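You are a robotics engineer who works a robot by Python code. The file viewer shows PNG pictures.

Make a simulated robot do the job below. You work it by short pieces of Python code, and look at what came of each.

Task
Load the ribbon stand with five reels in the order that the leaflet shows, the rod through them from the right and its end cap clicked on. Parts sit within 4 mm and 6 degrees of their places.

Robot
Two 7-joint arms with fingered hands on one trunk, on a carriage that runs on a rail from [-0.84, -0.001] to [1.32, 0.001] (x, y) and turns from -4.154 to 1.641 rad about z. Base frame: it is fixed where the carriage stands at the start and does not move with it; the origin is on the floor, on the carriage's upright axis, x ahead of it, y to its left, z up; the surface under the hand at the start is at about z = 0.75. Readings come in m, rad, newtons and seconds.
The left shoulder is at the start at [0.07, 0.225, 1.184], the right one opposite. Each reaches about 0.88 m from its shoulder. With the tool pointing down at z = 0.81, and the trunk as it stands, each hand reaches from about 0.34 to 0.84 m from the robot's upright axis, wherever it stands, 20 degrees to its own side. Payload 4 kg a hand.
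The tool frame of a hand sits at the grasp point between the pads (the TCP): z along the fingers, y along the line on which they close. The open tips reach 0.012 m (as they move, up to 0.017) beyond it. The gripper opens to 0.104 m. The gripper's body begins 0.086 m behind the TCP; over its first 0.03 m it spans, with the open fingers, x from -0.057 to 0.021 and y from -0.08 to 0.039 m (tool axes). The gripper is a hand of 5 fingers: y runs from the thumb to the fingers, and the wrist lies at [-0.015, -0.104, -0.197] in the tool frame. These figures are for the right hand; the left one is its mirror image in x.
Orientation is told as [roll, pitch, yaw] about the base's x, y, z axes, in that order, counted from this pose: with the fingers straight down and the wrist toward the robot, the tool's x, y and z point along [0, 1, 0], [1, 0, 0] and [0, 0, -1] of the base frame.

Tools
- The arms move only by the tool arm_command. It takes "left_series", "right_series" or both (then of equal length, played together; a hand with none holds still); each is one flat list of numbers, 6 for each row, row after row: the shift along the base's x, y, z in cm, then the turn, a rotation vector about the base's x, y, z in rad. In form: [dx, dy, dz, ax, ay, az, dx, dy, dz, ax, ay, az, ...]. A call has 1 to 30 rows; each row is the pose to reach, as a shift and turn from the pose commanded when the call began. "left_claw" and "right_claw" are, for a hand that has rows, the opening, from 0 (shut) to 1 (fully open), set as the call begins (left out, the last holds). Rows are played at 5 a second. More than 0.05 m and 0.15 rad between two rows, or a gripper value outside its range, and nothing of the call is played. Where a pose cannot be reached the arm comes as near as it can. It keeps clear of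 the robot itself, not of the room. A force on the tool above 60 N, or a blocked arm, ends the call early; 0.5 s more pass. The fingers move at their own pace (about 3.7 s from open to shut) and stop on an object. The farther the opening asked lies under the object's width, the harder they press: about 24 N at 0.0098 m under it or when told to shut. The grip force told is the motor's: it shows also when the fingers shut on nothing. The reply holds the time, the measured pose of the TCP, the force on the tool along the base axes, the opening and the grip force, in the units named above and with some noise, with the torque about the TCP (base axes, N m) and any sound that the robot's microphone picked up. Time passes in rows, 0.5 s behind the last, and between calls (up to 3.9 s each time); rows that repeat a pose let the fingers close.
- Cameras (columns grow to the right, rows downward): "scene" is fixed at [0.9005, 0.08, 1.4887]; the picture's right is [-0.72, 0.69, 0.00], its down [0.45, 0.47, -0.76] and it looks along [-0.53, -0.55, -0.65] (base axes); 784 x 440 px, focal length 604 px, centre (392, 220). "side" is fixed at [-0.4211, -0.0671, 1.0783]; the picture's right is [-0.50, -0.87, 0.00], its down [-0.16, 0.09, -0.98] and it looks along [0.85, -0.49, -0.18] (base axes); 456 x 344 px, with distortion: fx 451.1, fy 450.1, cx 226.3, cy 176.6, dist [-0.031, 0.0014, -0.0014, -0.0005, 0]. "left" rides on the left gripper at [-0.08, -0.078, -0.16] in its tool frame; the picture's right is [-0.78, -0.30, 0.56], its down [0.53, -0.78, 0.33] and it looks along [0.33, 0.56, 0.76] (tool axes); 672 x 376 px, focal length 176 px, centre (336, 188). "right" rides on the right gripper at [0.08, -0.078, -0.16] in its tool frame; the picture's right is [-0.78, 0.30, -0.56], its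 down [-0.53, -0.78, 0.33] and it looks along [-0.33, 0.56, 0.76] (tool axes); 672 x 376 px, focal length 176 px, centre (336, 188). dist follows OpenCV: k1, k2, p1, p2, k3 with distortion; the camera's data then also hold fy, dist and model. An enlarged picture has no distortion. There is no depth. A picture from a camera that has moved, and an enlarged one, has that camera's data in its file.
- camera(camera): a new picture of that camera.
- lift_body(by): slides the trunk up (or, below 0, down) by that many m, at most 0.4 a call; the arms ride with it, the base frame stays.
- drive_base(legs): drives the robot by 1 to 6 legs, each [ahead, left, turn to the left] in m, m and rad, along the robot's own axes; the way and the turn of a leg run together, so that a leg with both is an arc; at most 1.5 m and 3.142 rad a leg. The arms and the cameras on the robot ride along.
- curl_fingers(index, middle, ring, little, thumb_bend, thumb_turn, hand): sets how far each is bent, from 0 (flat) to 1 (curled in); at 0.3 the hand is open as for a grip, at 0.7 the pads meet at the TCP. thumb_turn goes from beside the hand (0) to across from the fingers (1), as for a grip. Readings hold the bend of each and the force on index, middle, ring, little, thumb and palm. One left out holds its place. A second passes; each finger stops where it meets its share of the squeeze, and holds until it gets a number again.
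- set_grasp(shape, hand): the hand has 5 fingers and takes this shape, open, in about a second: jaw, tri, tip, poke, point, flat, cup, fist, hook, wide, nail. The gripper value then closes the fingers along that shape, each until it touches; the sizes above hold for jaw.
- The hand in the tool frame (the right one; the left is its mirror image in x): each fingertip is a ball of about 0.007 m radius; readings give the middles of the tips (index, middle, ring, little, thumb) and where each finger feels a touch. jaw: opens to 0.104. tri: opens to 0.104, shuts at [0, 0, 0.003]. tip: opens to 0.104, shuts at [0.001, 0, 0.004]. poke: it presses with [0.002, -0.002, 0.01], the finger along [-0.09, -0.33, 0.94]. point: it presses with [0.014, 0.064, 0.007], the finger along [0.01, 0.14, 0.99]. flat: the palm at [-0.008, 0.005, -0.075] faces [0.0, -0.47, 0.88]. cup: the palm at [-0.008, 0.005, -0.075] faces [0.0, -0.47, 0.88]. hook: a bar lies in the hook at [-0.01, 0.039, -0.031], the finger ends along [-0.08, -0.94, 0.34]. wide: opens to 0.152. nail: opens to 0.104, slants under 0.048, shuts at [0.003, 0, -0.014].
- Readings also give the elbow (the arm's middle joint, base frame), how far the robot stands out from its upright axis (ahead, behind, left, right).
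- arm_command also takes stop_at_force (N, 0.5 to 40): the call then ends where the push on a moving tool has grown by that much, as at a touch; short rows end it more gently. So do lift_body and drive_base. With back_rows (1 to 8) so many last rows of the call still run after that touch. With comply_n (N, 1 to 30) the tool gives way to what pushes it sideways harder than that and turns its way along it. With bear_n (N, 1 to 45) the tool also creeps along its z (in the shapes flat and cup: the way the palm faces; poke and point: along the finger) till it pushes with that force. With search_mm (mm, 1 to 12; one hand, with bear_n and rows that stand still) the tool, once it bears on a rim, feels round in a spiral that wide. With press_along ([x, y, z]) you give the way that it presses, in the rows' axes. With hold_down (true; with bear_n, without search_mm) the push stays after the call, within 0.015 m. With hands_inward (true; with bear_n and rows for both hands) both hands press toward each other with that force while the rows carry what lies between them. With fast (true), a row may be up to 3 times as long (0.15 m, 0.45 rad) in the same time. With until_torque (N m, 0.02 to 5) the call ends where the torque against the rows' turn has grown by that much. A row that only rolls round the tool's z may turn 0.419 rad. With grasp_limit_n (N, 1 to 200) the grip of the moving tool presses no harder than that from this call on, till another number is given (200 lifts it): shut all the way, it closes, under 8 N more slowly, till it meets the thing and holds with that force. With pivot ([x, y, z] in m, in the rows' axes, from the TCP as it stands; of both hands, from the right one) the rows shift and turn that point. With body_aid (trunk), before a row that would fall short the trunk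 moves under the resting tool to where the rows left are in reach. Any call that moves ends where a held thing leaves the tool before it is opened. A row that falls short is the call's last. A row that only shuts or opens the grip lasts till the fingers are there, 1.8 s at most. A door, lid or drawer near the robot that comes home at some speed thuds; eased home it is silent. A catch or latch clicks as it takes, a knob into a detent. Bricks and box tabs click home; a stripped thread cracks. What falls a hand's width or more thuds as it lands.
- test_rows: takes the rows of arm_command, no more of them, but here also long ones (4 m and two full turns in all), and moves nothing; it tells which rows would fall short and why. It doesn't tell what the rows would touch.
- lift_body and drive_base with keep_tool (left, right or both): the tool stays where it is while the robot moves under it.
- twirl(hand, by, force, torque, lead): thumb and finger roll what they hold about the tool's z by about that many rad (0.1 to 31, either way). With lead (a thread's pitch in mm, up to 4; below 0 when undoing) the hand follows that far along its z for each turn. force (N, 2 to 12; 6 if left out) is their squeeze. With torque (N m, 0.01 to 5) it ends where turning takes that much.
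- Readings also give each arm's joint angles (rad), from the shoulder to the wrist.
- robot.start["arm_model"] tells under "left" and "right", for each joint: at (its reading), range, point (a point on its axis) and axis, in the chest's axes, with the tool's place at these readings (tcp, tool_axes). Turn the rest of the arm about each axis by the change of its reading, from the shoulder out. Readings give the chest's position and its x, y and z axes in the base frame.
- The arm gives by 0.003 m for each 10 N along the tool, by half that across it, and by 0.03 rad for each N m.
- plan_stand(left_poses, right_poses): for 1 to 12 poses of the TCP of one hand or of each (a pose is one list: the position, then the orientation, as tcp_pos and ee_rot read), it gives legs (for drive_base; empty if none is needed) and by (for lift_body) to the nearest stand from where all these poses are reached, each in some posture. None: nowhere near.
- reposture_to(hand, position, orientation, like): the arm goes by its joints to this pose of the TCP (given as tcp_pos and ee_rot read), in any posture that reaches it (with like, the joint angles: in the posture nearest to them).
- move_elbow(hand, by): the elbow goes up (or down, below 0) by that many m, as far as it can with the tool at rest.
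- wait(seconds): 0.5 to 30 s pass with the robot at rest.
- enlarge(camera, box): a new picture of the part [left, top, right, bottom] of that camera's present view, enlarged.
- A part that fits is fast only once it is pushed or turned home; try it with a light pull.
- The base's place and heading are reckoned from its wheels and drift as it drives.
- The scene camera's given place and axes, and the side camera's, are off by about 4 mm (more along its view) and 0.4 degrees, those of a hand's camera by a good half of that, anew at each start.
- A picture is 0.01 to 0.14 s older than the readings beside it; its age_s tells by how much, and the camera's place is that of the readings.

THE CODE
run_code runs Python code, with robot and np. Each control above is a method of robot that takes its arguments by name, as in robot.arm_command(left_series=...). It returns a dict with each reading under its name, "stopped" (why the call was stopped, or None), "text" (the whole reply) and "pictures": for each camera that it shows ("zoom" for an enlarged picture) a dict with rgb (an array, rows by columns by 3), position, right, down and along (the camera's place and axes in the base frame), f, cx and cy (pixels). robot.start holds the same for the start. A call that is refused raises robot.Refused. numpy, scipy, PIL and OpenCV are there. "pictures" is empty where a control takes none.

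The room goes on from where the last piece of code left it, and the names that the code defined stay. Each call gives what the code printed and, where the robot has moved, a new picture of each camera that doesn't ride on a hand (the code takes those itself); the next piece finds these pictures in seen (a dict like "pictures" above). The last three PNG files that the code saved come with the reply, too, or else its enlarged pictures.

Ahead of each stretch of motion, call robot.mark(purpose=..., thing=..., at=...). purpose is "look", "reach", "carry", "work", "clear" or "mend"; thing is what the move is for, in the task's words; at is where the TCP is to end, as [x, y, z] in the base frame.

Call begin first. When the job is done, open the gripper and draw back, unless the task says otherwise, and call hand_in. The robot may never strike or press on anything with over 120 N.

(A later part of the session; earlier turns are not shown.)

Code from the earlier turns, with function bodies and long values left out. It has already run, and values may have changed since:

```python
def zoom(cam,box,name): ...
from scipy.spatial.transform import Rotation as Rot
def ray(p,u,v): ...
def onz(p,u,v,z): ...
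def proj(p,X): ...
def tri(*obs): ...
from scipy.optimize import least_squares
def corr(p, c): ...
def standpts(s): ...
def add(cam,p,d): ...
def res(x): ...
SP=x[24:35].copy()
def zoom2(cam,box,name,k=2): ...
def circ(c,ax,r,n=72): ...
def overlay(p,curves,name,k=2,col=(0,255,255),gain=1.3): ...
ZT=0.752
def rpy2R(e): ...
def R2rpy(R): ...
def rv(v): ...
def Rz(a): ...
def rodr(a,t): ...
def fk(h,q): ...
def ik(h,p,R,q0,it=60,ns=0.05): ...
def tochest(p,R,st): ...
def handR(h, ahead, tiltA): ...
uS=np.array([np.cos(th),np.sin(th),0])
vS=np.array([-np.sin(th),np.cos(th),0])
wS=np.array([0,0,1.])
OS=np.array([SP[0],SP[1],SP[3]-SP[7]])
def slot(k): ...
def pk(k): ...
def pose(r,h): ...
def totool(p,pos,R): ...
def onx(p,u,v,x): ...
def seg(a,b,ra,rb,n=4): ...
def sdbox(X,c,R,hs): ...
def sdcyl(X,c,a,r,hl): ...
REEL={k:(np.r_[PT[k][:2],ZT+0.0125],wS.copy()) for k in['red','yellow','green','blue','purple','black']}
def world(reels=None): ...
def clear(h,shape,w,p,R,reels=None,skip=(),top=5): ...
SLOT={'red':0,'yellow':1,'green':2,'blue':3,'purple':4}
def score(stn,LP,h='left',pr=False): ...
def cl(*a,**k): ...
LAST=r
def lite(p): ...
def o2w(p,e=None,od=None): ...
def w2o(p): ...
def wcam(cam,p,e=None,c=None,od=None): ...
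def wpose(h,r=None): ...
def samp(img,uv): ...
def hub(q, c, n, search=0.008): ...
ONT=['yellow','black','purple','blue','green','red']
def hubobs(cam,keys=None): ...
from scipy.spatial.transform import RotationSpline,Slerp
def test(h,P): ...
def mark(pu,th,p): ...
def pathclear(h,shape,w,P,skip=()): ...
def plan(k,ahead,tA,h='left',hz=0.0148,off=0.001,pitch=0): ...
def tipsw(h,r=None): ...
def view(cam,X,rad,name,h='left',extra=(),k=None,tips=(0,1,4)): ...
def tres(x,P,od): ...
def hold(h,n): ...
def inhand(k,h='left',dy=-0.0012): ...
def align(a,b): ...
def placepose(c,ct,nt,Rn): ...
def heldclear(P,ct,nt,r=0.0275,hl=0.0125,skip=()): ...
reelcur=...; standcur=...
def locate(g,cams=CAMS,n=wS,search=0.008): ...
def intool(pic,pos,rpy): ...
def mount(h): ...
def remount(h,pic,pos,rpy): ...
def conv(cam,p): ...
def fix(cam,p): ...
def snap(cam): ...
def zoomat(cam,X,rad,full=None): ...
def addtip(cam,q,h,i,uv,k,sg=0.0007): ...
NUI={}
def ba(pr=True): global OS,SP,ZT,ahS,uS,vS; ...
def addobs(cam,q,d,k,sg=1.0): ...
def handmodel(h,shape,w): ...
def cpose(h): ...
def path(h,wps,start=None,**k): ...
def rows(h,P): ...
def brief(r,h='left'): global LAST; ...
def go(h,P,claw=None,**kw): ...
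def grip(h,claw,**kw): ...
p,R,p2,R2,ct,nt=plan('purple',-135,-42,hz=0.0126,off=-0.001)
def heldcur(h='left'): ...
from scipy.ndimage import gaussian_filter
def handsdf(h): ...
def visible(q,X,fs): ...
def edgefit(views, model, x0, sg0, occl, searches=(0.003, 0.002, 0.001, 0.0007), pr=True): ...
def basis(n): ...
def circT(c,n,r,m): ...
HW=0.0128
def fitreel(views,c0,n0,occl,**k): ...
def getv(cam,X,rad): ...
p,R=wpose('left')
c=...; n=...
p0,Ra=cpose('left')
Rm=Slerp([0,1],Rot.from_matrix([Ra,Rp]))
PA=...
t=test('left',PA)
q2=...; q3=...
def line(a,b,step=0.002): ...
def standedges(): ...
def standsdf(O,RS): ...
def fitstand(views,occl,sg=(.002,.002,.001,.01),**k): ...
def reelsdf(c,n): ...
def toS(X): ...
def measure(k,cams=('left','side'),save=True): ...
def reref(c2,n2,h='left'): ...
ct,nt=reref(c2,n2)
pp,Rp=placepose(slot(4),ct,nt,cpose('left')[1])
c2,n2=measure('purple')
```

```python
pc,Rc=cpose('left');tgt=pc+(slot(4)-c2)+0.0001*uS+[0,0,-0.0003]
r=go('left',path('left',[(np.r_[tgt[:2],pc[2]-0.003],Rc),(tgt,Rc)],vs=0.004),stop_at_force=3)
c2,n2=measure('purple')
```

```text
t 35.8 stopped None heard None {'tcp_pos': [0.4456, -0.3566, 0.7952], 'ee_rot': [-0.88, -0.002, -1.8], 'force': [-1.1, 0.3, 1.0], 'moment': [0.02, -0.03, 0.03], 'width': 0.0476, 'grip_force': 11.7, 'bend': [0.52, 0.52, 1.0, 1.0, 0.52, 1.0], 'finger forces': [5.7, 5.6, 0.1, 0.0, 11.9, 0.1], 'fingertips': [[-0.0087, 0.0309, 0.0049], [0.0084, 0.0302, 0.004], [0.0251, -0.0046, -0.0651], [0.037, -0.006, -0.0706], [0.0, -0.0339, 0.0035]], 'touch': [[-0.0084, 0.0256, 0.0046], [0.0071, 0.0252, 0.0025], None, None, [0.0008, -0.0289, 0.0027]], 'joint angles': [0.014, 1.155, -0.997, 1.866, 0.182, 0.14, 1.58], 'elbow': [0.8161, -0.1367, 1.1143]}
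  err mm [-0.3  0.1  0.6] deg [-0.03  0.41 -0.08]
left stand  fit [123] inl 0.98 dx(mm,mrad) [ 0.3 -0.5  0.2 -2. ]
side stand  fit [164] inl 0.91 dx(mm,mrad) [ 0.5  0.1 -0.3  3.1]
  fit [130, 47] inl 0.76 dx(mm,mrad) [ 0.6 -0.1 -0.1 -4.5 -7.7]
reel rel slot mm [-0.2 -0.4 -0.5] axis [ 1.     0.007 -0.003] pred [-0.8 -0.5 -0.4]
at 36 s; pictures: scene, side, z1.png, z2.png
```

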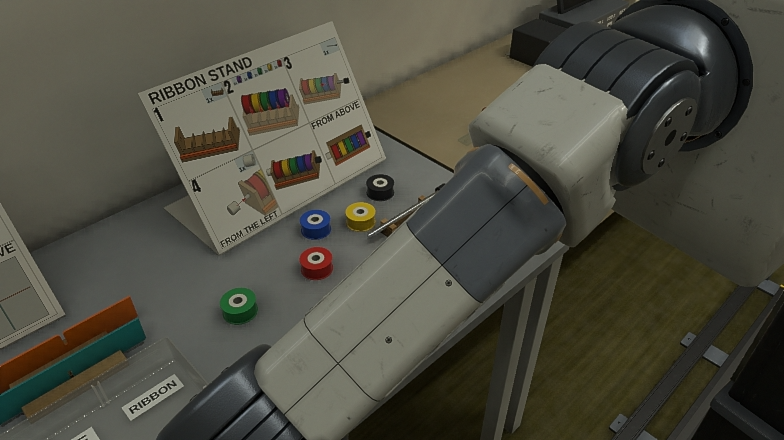

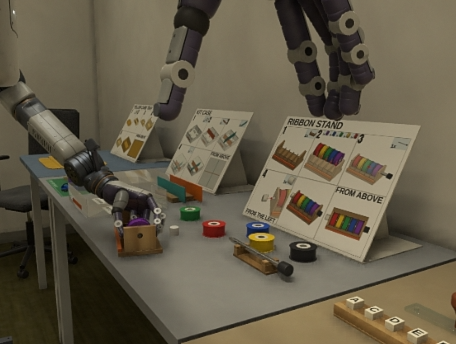

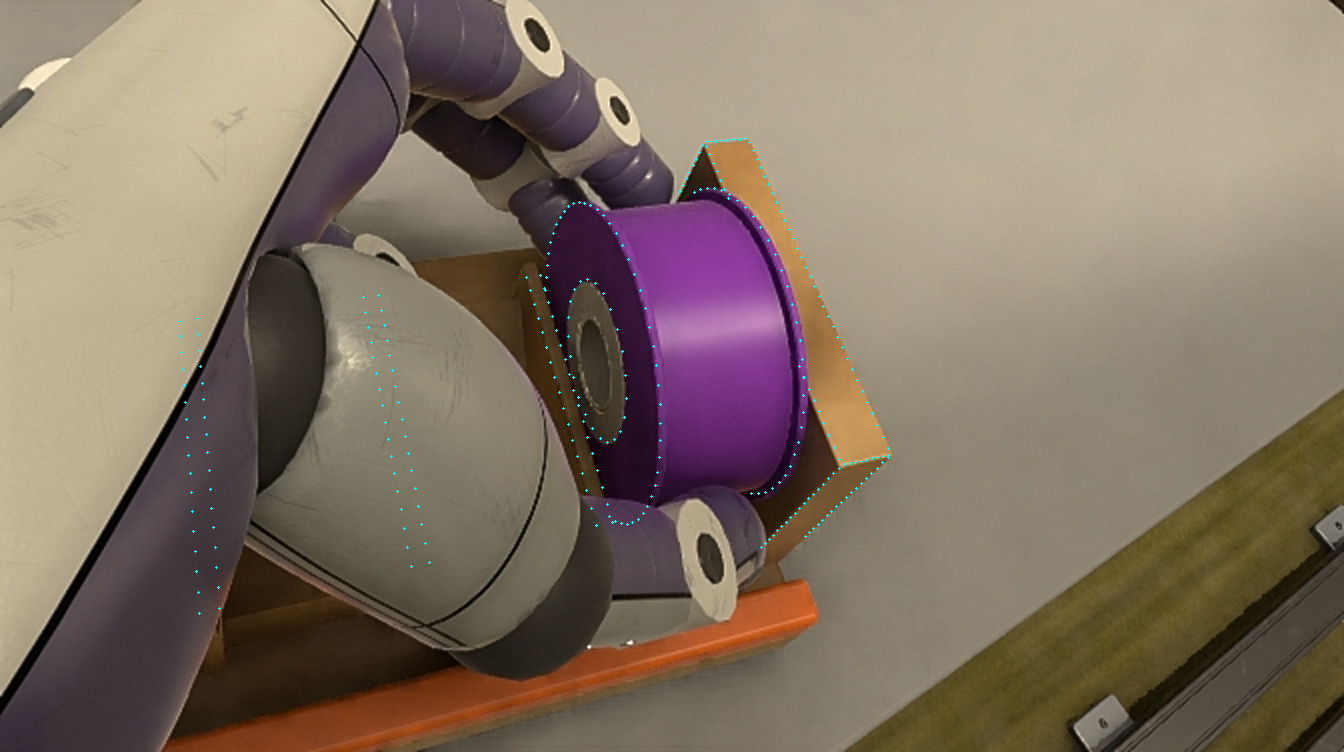

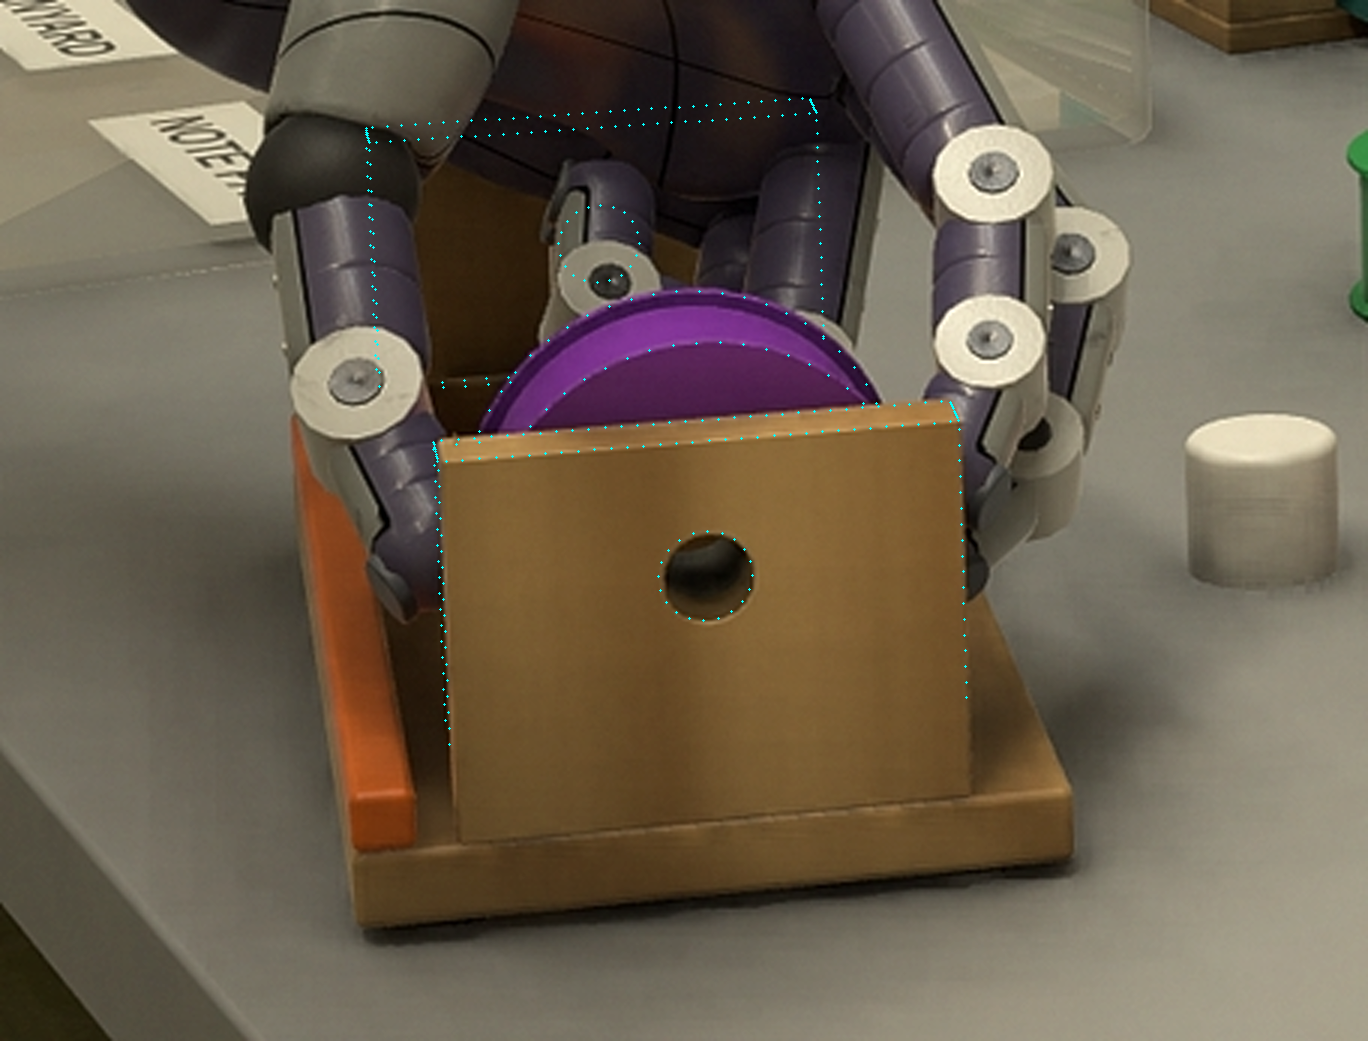

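```python
REEL['purple']=(slot(4),uS.copy())
for tA in(-45,-47.5):
  for ah in(-155,-145,-135,-125,-115):
    p,R,p2,R2,_,_=plan('blue',ah,tA,hz=0.0135,off=-0.001);print(tA,ah,cl('left','tri',0.07,p,R,None,['blue'],4))
for ah in(-95,-85,-75):
    p,R,p2,R2,_,_=plan('blue',ah,45,hz=0.0135,off=-0.001);print('A',ah,cl('left','tri',0.07,p,R,None,['blue'],4))
for tA in(-42.5,-45,40,42.5,45):
    p,R,p2,R2,_,_=plan('blue',-100,tA,hz=0.0135,off=0);print('place',tA,cl('left','tri',0.049,p2,R2,None,['blue'],4))
```

```text
-45 -155 [(0.5, 'table', 'idxtip'), (2.5, 'yellow', 'idx'), (21.1, 'red', 'thumb'), (25.6, 'wallR', 'cam')]
-45 -145 [(0.5, 'table', 'idxtip'), (6.3, 'yellow', 'idx'), (21.3, 'red', 'thumb'), (35.4, 'leaflet', 'midtip')]
-45 -135 [(0.5, 'table', 'idxtip'), (11.3, 'yellow', 'idx'), (22.9, 'red', 'thumb'), (30.8, 'leaflet', 'midtip')]
-45 -125 [(0.5, 'table', 'idxtip'), (16.7, 'yellow', 'idx'), (24.8, 'red', 'thtip'), (27.3, 'leaflet', 'midtip')]
-45 -115 [(0.5, 'table', 'idxtip'), (21.9, 'yellow', 'thumb'), (24.8, 'leaflet', 'midtip'), (26.3, 'red', 'thtip')]
-47.5 -155 [(0.3, 'table', 'idxtip'), (1.0, 'yellow', 'idx'), (20.5, 'red', 'thumb'), (22.0, 'wallR', 'cam')]
-47.5 -145 [(0.3, 'table', 'idxtip'), (4.2, 'yellow', 'idx'), (21.1, 'red', 'thumb'), (35.7, 'leaflet', 'midtip')]
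-47.5 -135 [(0.3, 'table', 'idxtip'), (9.1, 'yellow', 'idx'), (22.8, 'red', 'thumb'), (31.1, 'leaflet', 'midtip')]
-47.5 -125 [(0.3, 'table', 'idxtip'), (14.5, 'yellow', 'idx'), (24.8, 'red', 'thtip'), (27.6, 'leaflet', 'midtip')]
-47.5 -115 [(0.3, 'table', 'idxtip'), (19.2, 'yellow', 'thumb'), (25.0, 'leaflet', 'midtip'), (26.3, 'red', 'thtip')]
A -95 [(0.7, 'table', 'midtip'), (15.1, 'leaflet', 'mid'), (23.6, 'red', 'thumb'), (43.2, 'yellow', 'thtip')]
A -85 [(0.7, 'table', 'midtip'), (17.1, 'leaflet', 'mid'), (25.9, 'red', 'thumb'), (35.7, 'yellow', 'thtip')]
A -75 [(0.7, 'table', 'midtip'), (20.4, 'leaflet', 'mid'), (21.5, 'red', 'lit'), (28.3, 'yellow', 'thtip')]
place -42.5 [(0.8, 'wallL', 'palm'), (2.3, 'div', 'midtip'), (7.6, 'purple', 'idxtip'), (14.0, 'base', 'midtip')]
place -45 [(2.3, 'div', 'midtip'), (4.5, 'wallL', 'palm'), (7.3, 'purple', 'idxtip'), (14.2, 'base', 'midtip')]
place 40 [(-5.5, 'wallR', 'idx'), (0.7, 'purple', 'idx'), (2.2, 'div', 'idxtip'), (13.5, 'base', 'idxtip')]
place 42.5 [(-3.6, 'wallR', 'idx'), (0.9, 'purple', 'idx'), (2.1, 'div', 'idxtip'), (13.8, 'base', 'idxtip')]
place 45 [(-1.7, 'wallR', 'idx'), (1.2, 'purple', 'idx'), (2.0, 'div', 'idxtip'), (14.0, 'base', 'idxtip')]
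at 36 s; pictures: none, as the robot has not moved
```

```python
def slerpR(A,B,t): return Slerp([0,1],Rot.from_matrix([A,B]))(t).as_matrix()
def transfer(p,R,up0=0.05,up1=0.03,mid=0.07,**k):
    p0,Ra=cpose('left');zt=max(p0[2]+up0+0.012,p[2]+mid)
    return path('left',[(p0+[0,0,up0*0.8],Ra),(np.r_[(p0+(p-p0)*0.3)[:2],zt],slerpR(Ra,R,0.3)),(np.r_[(p0+(p-p0)*0.85)[:2],(zt+p[2]+up1)/2+0.005],slerpR(Ra,R,0.85)),(p+[0,0,up1],R)],**k)
def pickpose(k,ah,tA,hz): 
    p,R,p2,R2,_,_=plan(k,ah,tA,hz=hz,off=-0.001);return p+R@[0,0.0012,0],R,R2
p,R,R2=pickpose('blue',-120,-47.5,0.0128)
P=transfer(p,R);c_=pathclear('left','tri',0.07,P);print(len(P),c_);t=test('left',P)
if 'every row is in reach' in t['text'] and c_[0][0]>3:
    mark('clear','purple reel',cpose('left')[0]+[0,0,0.04]);r=grip('left',0.68)
    mark('reach','blue reel',p);r=go('left',P)
    hubobs('left',['blue','red']);ba(False);print(list(NUI.items())[-1])
    cur=reelcur(*REEL['blue']);X=wpose('left')[0]-[0,0,0.015]
    q2=view('side',X,0.06,'z2.png',extra=cur);q3=view('left',X,0.06,'z3.png',extra=cur);q1=view('scene',OS,0.08,'z1.png',extra=reelcur(*REEL['purple'])+standcur())
```

```text
15 [(8.9, 'purple', 'thtip', 0), (9.4, 'wallR', 'idxtip', 0), (12.9, 'blue', 'idxtip', 14), (16.5, 'div', 'lit', 0), (28.0, 'wallL', 'palm', 0)]
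15 rows: every row is in reach
left fingertips at the last pose, as now bent (base frame): [[0.391, -0.654, 0.787], [0.402, -0.659, 0.8], [0.385, -0.609, 0.859], [0.39, -0.611, 0.871], [0.428, -0.601, 0.795]]
t 37.1 stopped None heard None {'tcp_pos': [0.4459, -0.3568, 0.7951], 'ee_rot': [-0.879, -0.002, -1.799], 'force': [1.2, -0.1, 0.4], 'mean force': [-0.22, 0.17, 0.13], 'moment': [0.02, 0.0, -0.02], 'width': 0.0721, 'grip_force': 0.1, 'bend': [0.43, 0.43, 0.97, 0.98, 0.42, 0.99], 'finger forces': [0.0, 0.0, 0.1, 0.0, 0.1, 0.0], 'fingertips': [[-0.0091, 0.042, 0.0035], [0.0088, 0.0426, 0.0044], [0.0248, -0.0067, -0.0576], [0.0379, -0.0085, -0.0653], [0.0, -0.0447, 0.0031]], 'joint angles': [0.014, 1.155, -0.997, 1.866, 0.182, 0.14, 1.58], 'elbow': [0.8164, -0.1401, 1.1156]}
  err mm [-0.  -0.1  0.5] deg [-0.04  0.35 -0.02]
t 40.6 stopped None heard None {'tcp_pos': [0.409, -0.628, 0.7991], 'ee_rot': [0.828, 0.0, -2.094], 'force': [-0.6, 0.1, 0.5], 'moment': [0.02, -0.02, 0.02], 'width': 0.0721, 'grip_force': 0.0, 'bend': [0.43, 0.43, 0.95, 0.96, 0.42, 0.99], 'finger forces': [0.0, 0.0, 0.1, 0.0, 0.0, 0.0], 'fingertips': [[-0.0091, 0.042, 0.0035], [0.0088, 0.0426, 0.0044], [0.0256, -0.0069, -0.055], [0.0361, -0.0084, -0.0621], [0.0, -0.0447, 0.0031]], 'joint angles': [0.923, 0.429, -1.635, 1.415, -0.056, -1.286, 0.794], 'elbow': [0.611, -0.3559, 1.0754]}
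  err mm [-0.   1.5  2.3] deg [0.03 0.05 0.1 ]
left blue [ 2.4 -2.6  0. ] 14.38
left red [ 3.4 -0.7  0. ] 14.27
(('left', 0.409, -0.628, 0.7991), array([-0.0001, -0.0004, -0.0011]))
at 41 s; pictures: scene, side, z2.png, z3.png, z1.png
```

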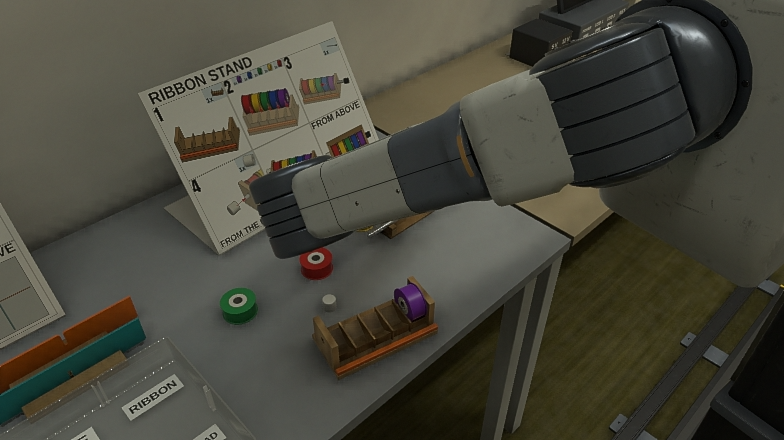

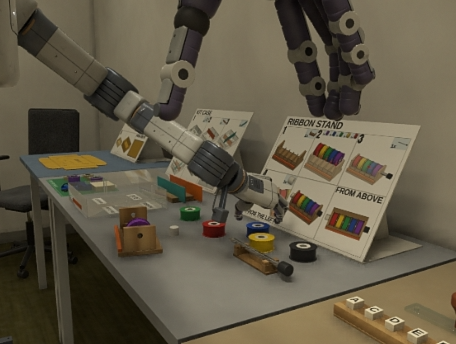

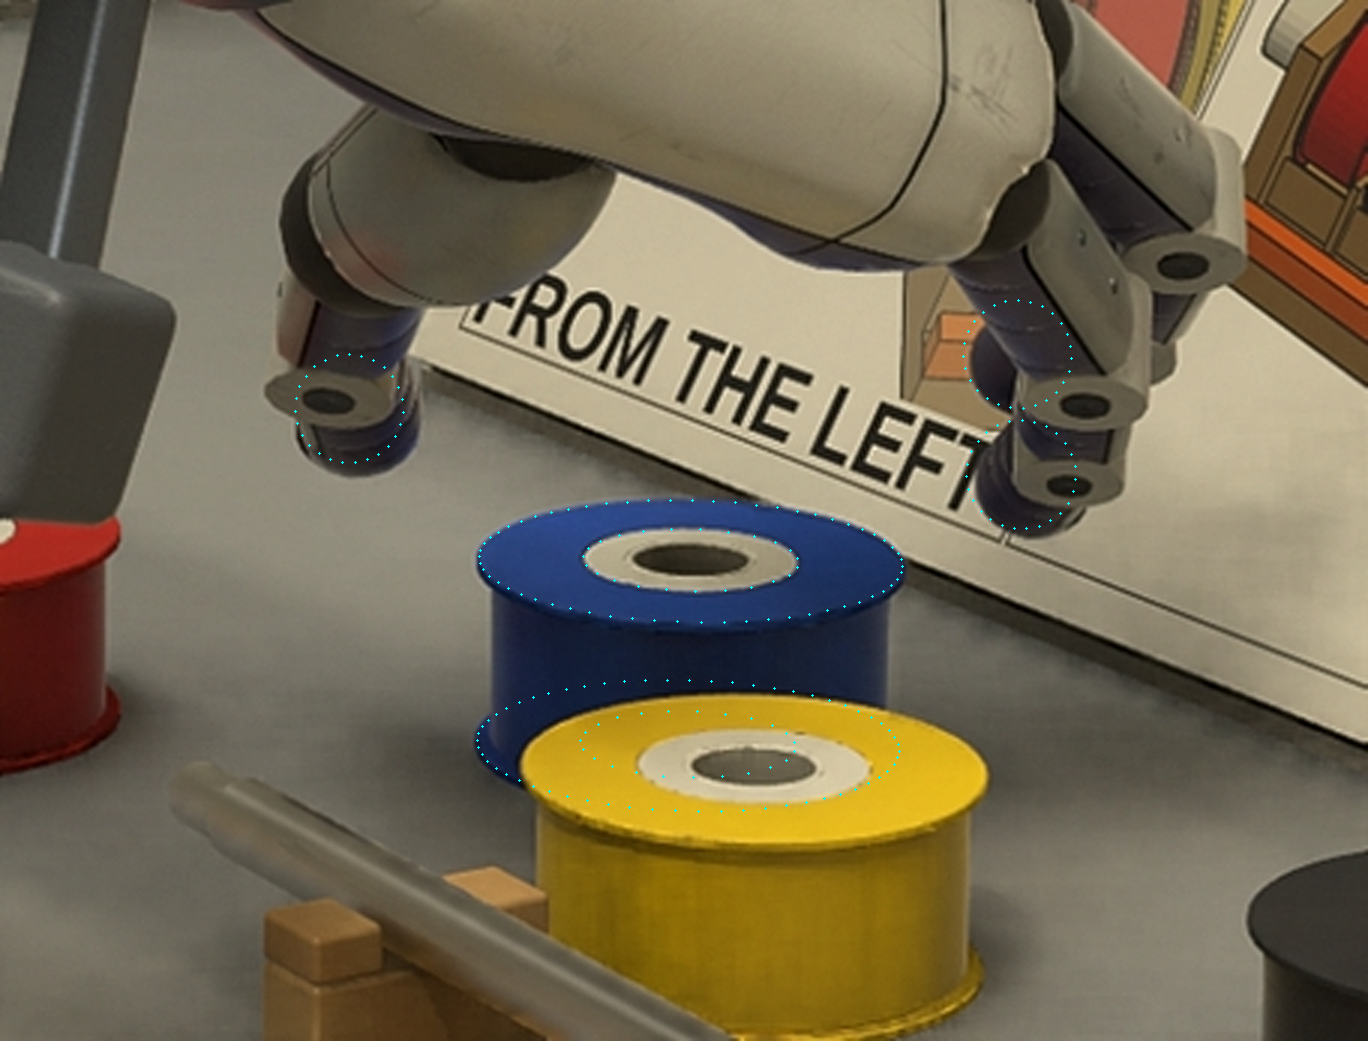

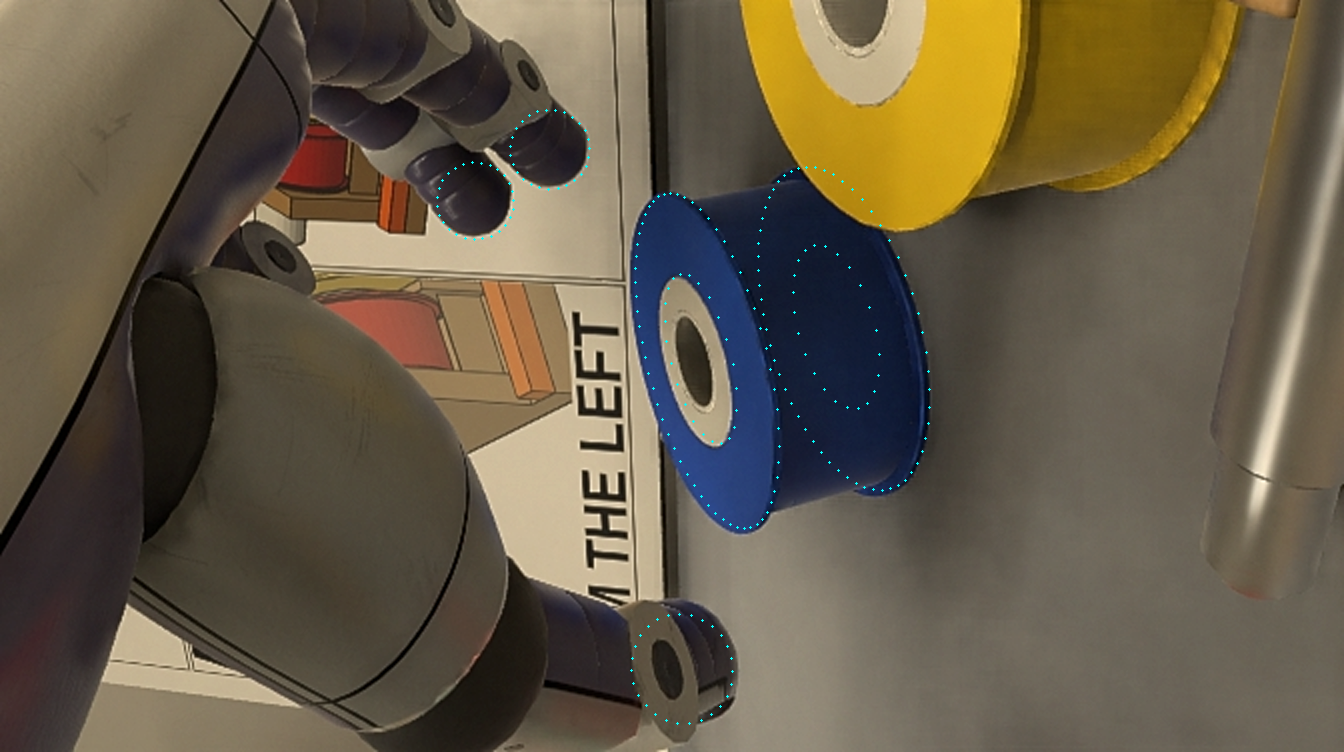

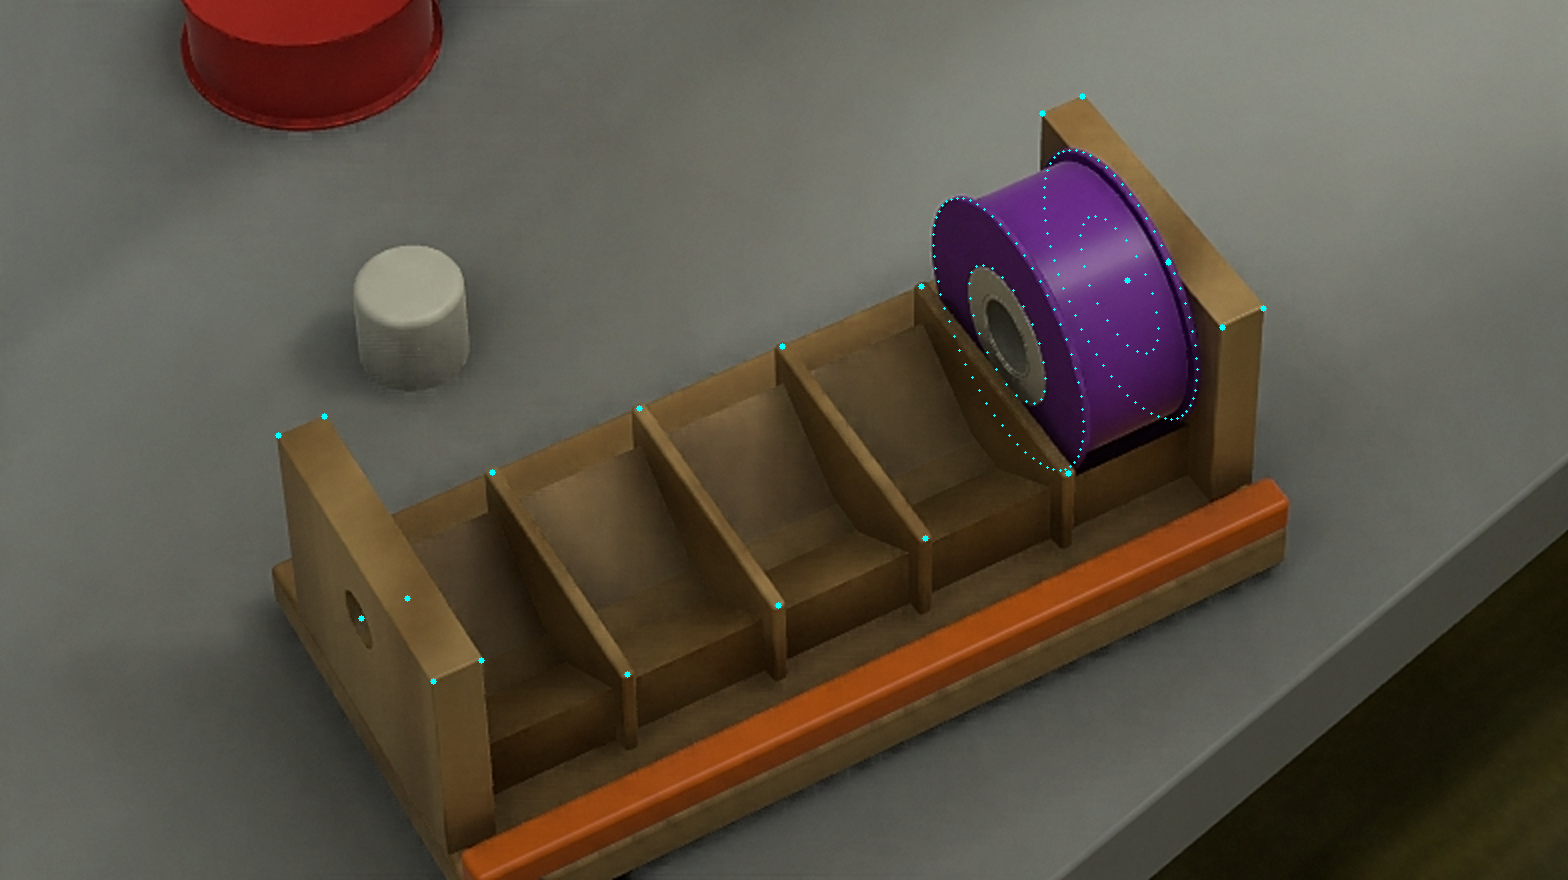

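```python
def fithand(save=True,sg=0.0007):
    p,R=wpose('left');q=getv('left',p,0.045);c0=p+R@ct;n0=R@nt;a,b=basis(n0)
    d=c0-q['position'];d/=np.linalg.norm(d);e1,e2=basis(d)
    def un(x): n=n0+x[3]*a+x[4]*b;return c0+x[0]*d+x[1]*e1+x[2]*e2,n/np.linalg.norm(n)
    def model(x):
        c,n=un(x);L=[circT(c+s*n,n,r,m) for s in(-HW,HW) for r,m in((.0275,70),(.014,50),(.0073,20))]
        return np.vstack([l[0] for l in L]),np.vstack([l[1] for l in L]),lambda X:sdcyl(X,c,n,0.0268,HW)
    c,n=un(edgefit([q],model,np.zeros(5),np.r_[0.0002,.003,.003,.1,.1],[handsdf('left')]))
    if save: overlay(q,reelcur(c,n)+[circ(t,t-q['position'],0.007,28) for t in tipsw('left')[[0,1,4]]],'z3.png')
    c,n=R.T@(c-p),R.T@n;T=np.array(LAST['left_fingertips'])[[0,1,4]]-c;e=np.cross(n,[0,1,0])
    print('ct',c,'nt',n,'tips n',(T@n*1000).round(1),'e',(T@e*1000).round(1));return c,n,T@n
p,R,R2=pickpose('blue',-120,-47.5,0.0123)
r=go('left',path('left',[(p,R)],vs=0.012))
r=grip('left',0.0,grasp_limit_n=12)
ct,nt=inhand('blue',dy=0);ct,nt,tn=fithand()
```

```text
t 41.8 stopped None heard None {'tcp_pos': [0.409, -0.627, 0.7671], 'ee_rot': [0.828, 0.0, -2.094], 'force': [-0.3, 0.1, 0.6], 'moment': [0.01, 0.03, 0.01], 'width': 0.0719, 'grip_force': 0.1, 'bend': [0.43, 0.43, 0.95, 0.96, 0.42, 0.99], 'finger forces': [0.8, 0.0, 0.0, 0.0, 0.0, 0.0], 'fingertips': [[-0.0091, 0.042, 0.0035], [0.0088, 0.0426, 0.0044], [0.0256, -0.0069, -0.055], [0.0361, -0.0084, -0.0621], [0.0, -0.0447, 0.0031]], 'touch': [[-0.0134, 0.0456, 0.0114], None, None, None, None], 'joint angles': [0.878, 0.393, -1.642, 1.319, -0.099, -1.232, 0.833], 'elbow': [0.6001, -0.3497, 1.0599]}
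  err mm [-0.   2.3  0.5] deg [0.03 0.05 0.1 ]
t 44.0 stopped None heard None {'tcp_pos': [0.409, -0.627, 0.767], 'ee_rot': [0.828, 0.0, -2.094], 'force': [0.4, -0.4, 1.5], 'mean force': [-0.13, -0.2, 0.95], 'moment': [-0.03, 0.01, -0.03], 'width': 0.0492, 'grip_force': 12.1, 'bend': [0.52, 0.52, 0.99, 1.0, 0.52, 1.0], 'finger forces': [7.2, 5.3, 0.0, 0.0, 11.7, 0.1], 'fingertips': [[-0.0084, 0.0302, 0.0036], [0.0084, 0.0308, 0.0023], [0.024, -0.0069, -0.0613], [0.0357, -0.0069, -0.0668], [-0.0009, -0.0344, 0.0029]], 'touch': [[-0.0086, 0.0258, 0.0048], [0.009, 0.0257, 0.0026], None, None, [0.0004, -0.029, 0.0029]], 'joint angles': [0.878, 0.393, -1.642, 1.321, -0.101, -1.232, 0.833], 'elbow': [0.6001, -0.3497, 1.0599]}
  err mm [-0.   2.3  0.4] deg [0.03 0.05 0.1 ]
  fit [123] inl 0.98 dx(mm,mrad) [-1.3 -2.1 -0.6  5.8  4.2]
ct [-0.0007 -0.0017  0.0041] nt [ 0.7326  0.0041 -0.6807] tips n [-5.1  8.   0.6] e [-5.6  4.9 -1. ]
at 44 s; pictures: scene, side, z3.png
```

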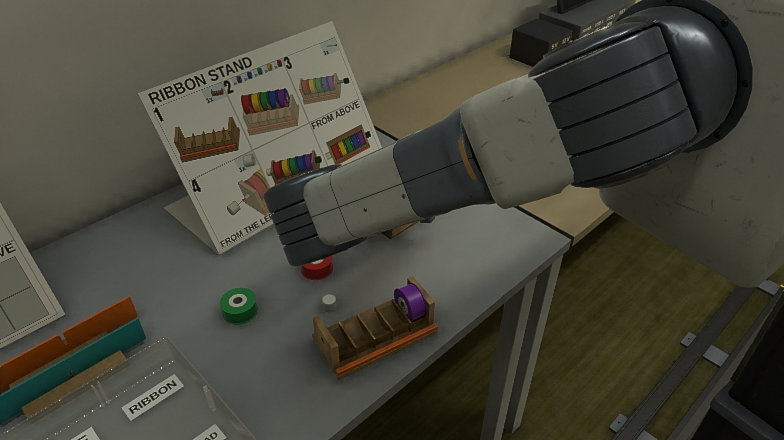

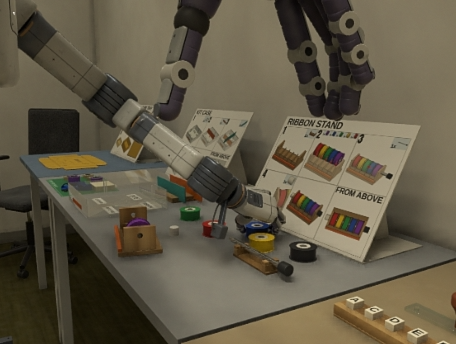

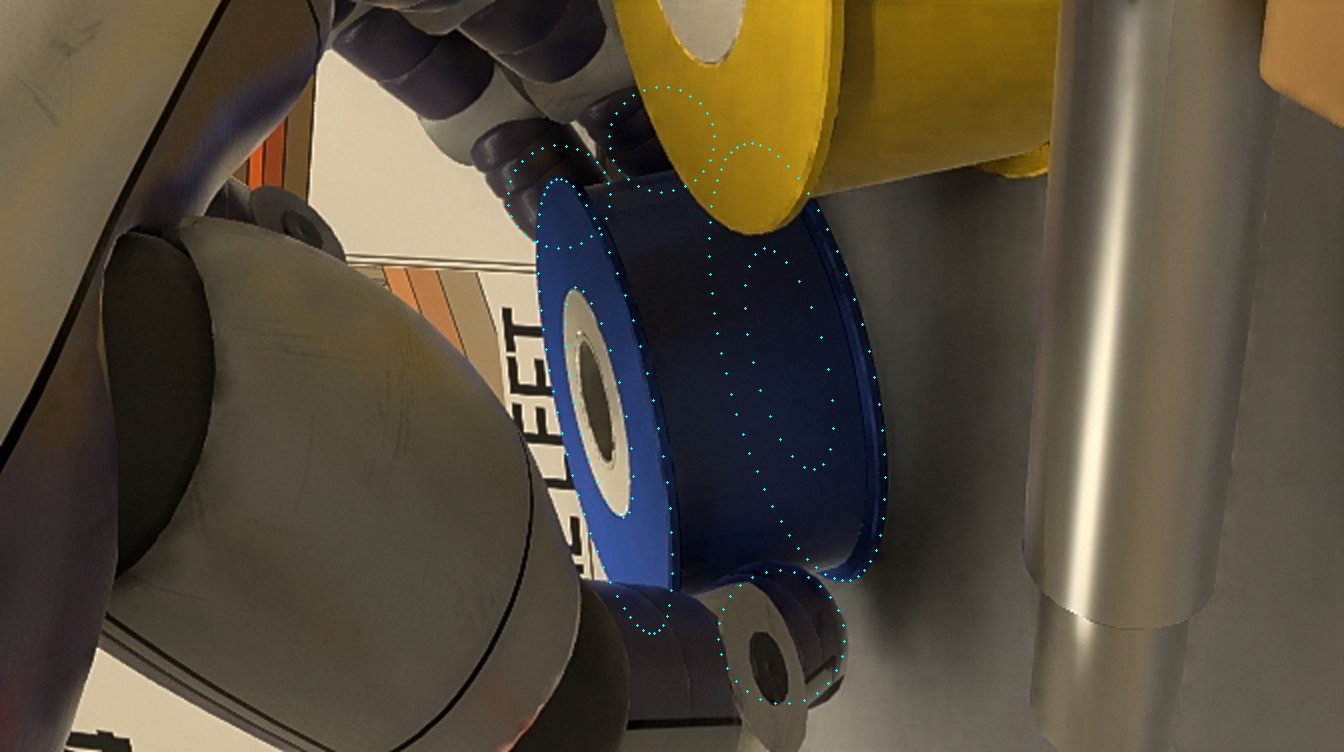

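```python
def carry(k,R2,lift=0.03,hover=0.024,via=None):
    global ct,nt,pp,Rp
    ONT.remove(k);del REEL[k]
    pp,Rp=placepose(slot(SLOT[k]),ct,nt,R2);mark('carry',k+' reel',pp)
    p0,Ra=cpose('left');r=go('left',path('left',[(p0+[0,0,lift],Ra)],vs=0.015))
    n_old=nt.copy();ct,nt,tn=fithand()
    ok=(not r['stopped']) and abs(tn).max()<0.0092 and np.arccos(min(1,nt@n_old))<0.12 and min(np.array(r['left_finger forces'])[[0,1]])>2
    pp,Rp=placepose(slot(SLOT[k]),ct,nt,R2);print('grip ok',ok,'place',cl('left','tri',0.049,pp,Rp));return ok
ok=carry('blue',R2)
p0,Ra=cpose('left')
P=path('left',[(np.r_[(p0+(pp-p0)*0.3)[:2],ZT+0.072],slerpR(Ra,Rp,0.35)),(np.r_[(p0+(pp-p0)*0.78)[:2],pp[2]+0.05]+0.012*uS,slerpR(Ra,Rp,0.92)),(pp+[0,0,0.04]+0.004*uS,Rp),(pp+[0,0,0.022]+0.0003*uS,Rp)],va=0.1,vs=0.028)
c_=pathclear('left','tri',0.05,P);h_=heldclear(P,ct,nt);print(len(P),c_,h_);t=test('left',P)
if ok and 'every row is in reach' in t['text'] and c_[0][0]>3 and h_[0][0]>3:
    r=go('left',P);c2,n2=measure('blue')
```

```text
t 45.0 stopped None heard None {'tcp_pos': [0.4088, -0.6301, 0.7969], 'ee_rot': [0.828, 0.0, -2.094], 'force': [0.1, -0.3, 0.3], 'moment': [0.0, 0.01, 0.01], 'width': 0.0486, 'grip_force': 11.5, 'bend': [0.52, 0.52, 1.0, 1.0, 0.52, 1.0], 'finger forces': [5.8, 5.4, 0.0, 0.0, 11.6, 0.2], 'fingertips': [[-0.0086, 0.0298, 0.0035], [0.0086, 0.0315, 0.0025], [0.0252, -0.0048, -0.0648], [0.0361, -0.0064, -0.0712], [-0.0009, -0.0344, 0.0029]], 'touch': [[-0.0082, 0.0254, 0.0044], [0.008, 0.0262, 0.0025], None, None, [-0.0004, -0.0292, 0.0032]], 'joint angles': [0.923, 0.429, -1.637, 1.414, -0.054, -1.285, 0.796], 'elbow': [0.6112, -0.3572, 1.075]}
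  err mm [-0.2 -0.8  0.3] deg [0.03 0.05 0.1 ]
  fit [135] inl 0.99 dx(mm,mrad) [-0.  -0.1  0.4 -2.1  7. ]
ct [-0.0011 -0.0016  0.0042] nt [ 0.7338  0.0111 -0.6792] tips n [-4.7  8.6  0.7] e [-5.6  5.3 -0.9]
grip ok True place [(2.4, 'div', 'midtip'), (7.3, 'wallL', 'palm'), (7.9, 'purple', 'idxtip'), (13.9, 'base', 'midtip'), (30.0, 'table', 'midtip')]
20 [(14.4, 'purple', 'idxtip', 19), (20.7, 'div', 'midtip', 19), (25.2, 'wallL', 'lit', 19), (26.8, 'red', 'thtip', 2), (31.1, 'table', 'idxtip', 0)] [(5.2, 'div', 19), (6.2, 'purple', 19), (16.9, 'red', 5), (21.6, 'base', 19)]
20 rows: every row is in reach
left fingertips at the last pose, as now bent (base frame): [[0.46, -0.39, 0.822], [0.473, -0.394, 0.811], [0.538, -0.373, 0.85], [0.551, -0.375, 0.846], [0.482, -0.33, 0.817]]
t 49.5 stopped None heard None {'tcp_pos': [0.4753, -0.364, 0.8207], 'ee_rot': [-0.745, 0.001, -1.8], 'force': [0.3, 0.0, -0.3], 'moment': [-0.01, 0.0, 0.01], 'width': 0.0481, 'grip_force': 11.9, 'bend': [0.52, 0.52, 1.0, 1.0, 0.52, 1.0], 'finger forces': [6.1, 5.6, 0.0, 0.0, 11.9, 0.0], 'fingertips': [[-0.0086, 0.0298, 0.0035], [0.0086, 0.0315, 0.0025], [0.0251, -0.004, -0.0649], [0.0361, -0.0064, -0.0712], [-0.0007, -0.034, 0.0029]], 'touch': [[-0.009, 0.0263, 0.005], [0.0082, 0.0259, 0.0033], None, None, [-0.0012, -0.0286, 0.0026]], 'joint angles': [0.024, 1.283, -0.974, 1.984, 0.375, 0.016, 1.384], 'elbow': [0.8366, -0.1392, 1.1553]}
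  err mm [-0.2 -0.2  1.6] deg [ 0.03 -0.11 -0.1 ]
left stand  fit [127] inl 0.93 dx(mm,mrad) [ 0.3 -0.3  1.7 -4.8]
side stand  fit [174] inl 0.89 dx(mm,mrad) [ 0.2 -0.1 -0.2  0.2]
  fit [133, 106] inl 0.84 dx(mm,mrad) [-1.2 -0.9 -2.7 -8.5 -1.9]
reel rel slot mm [-0.8 -1.4 20.9] axis [ 1.     0.006 -0.002] pred [ 0.1 -0.2 23.6]
at 50 s; pictures: scene, side, z3.png, z1.png, z2.png
```

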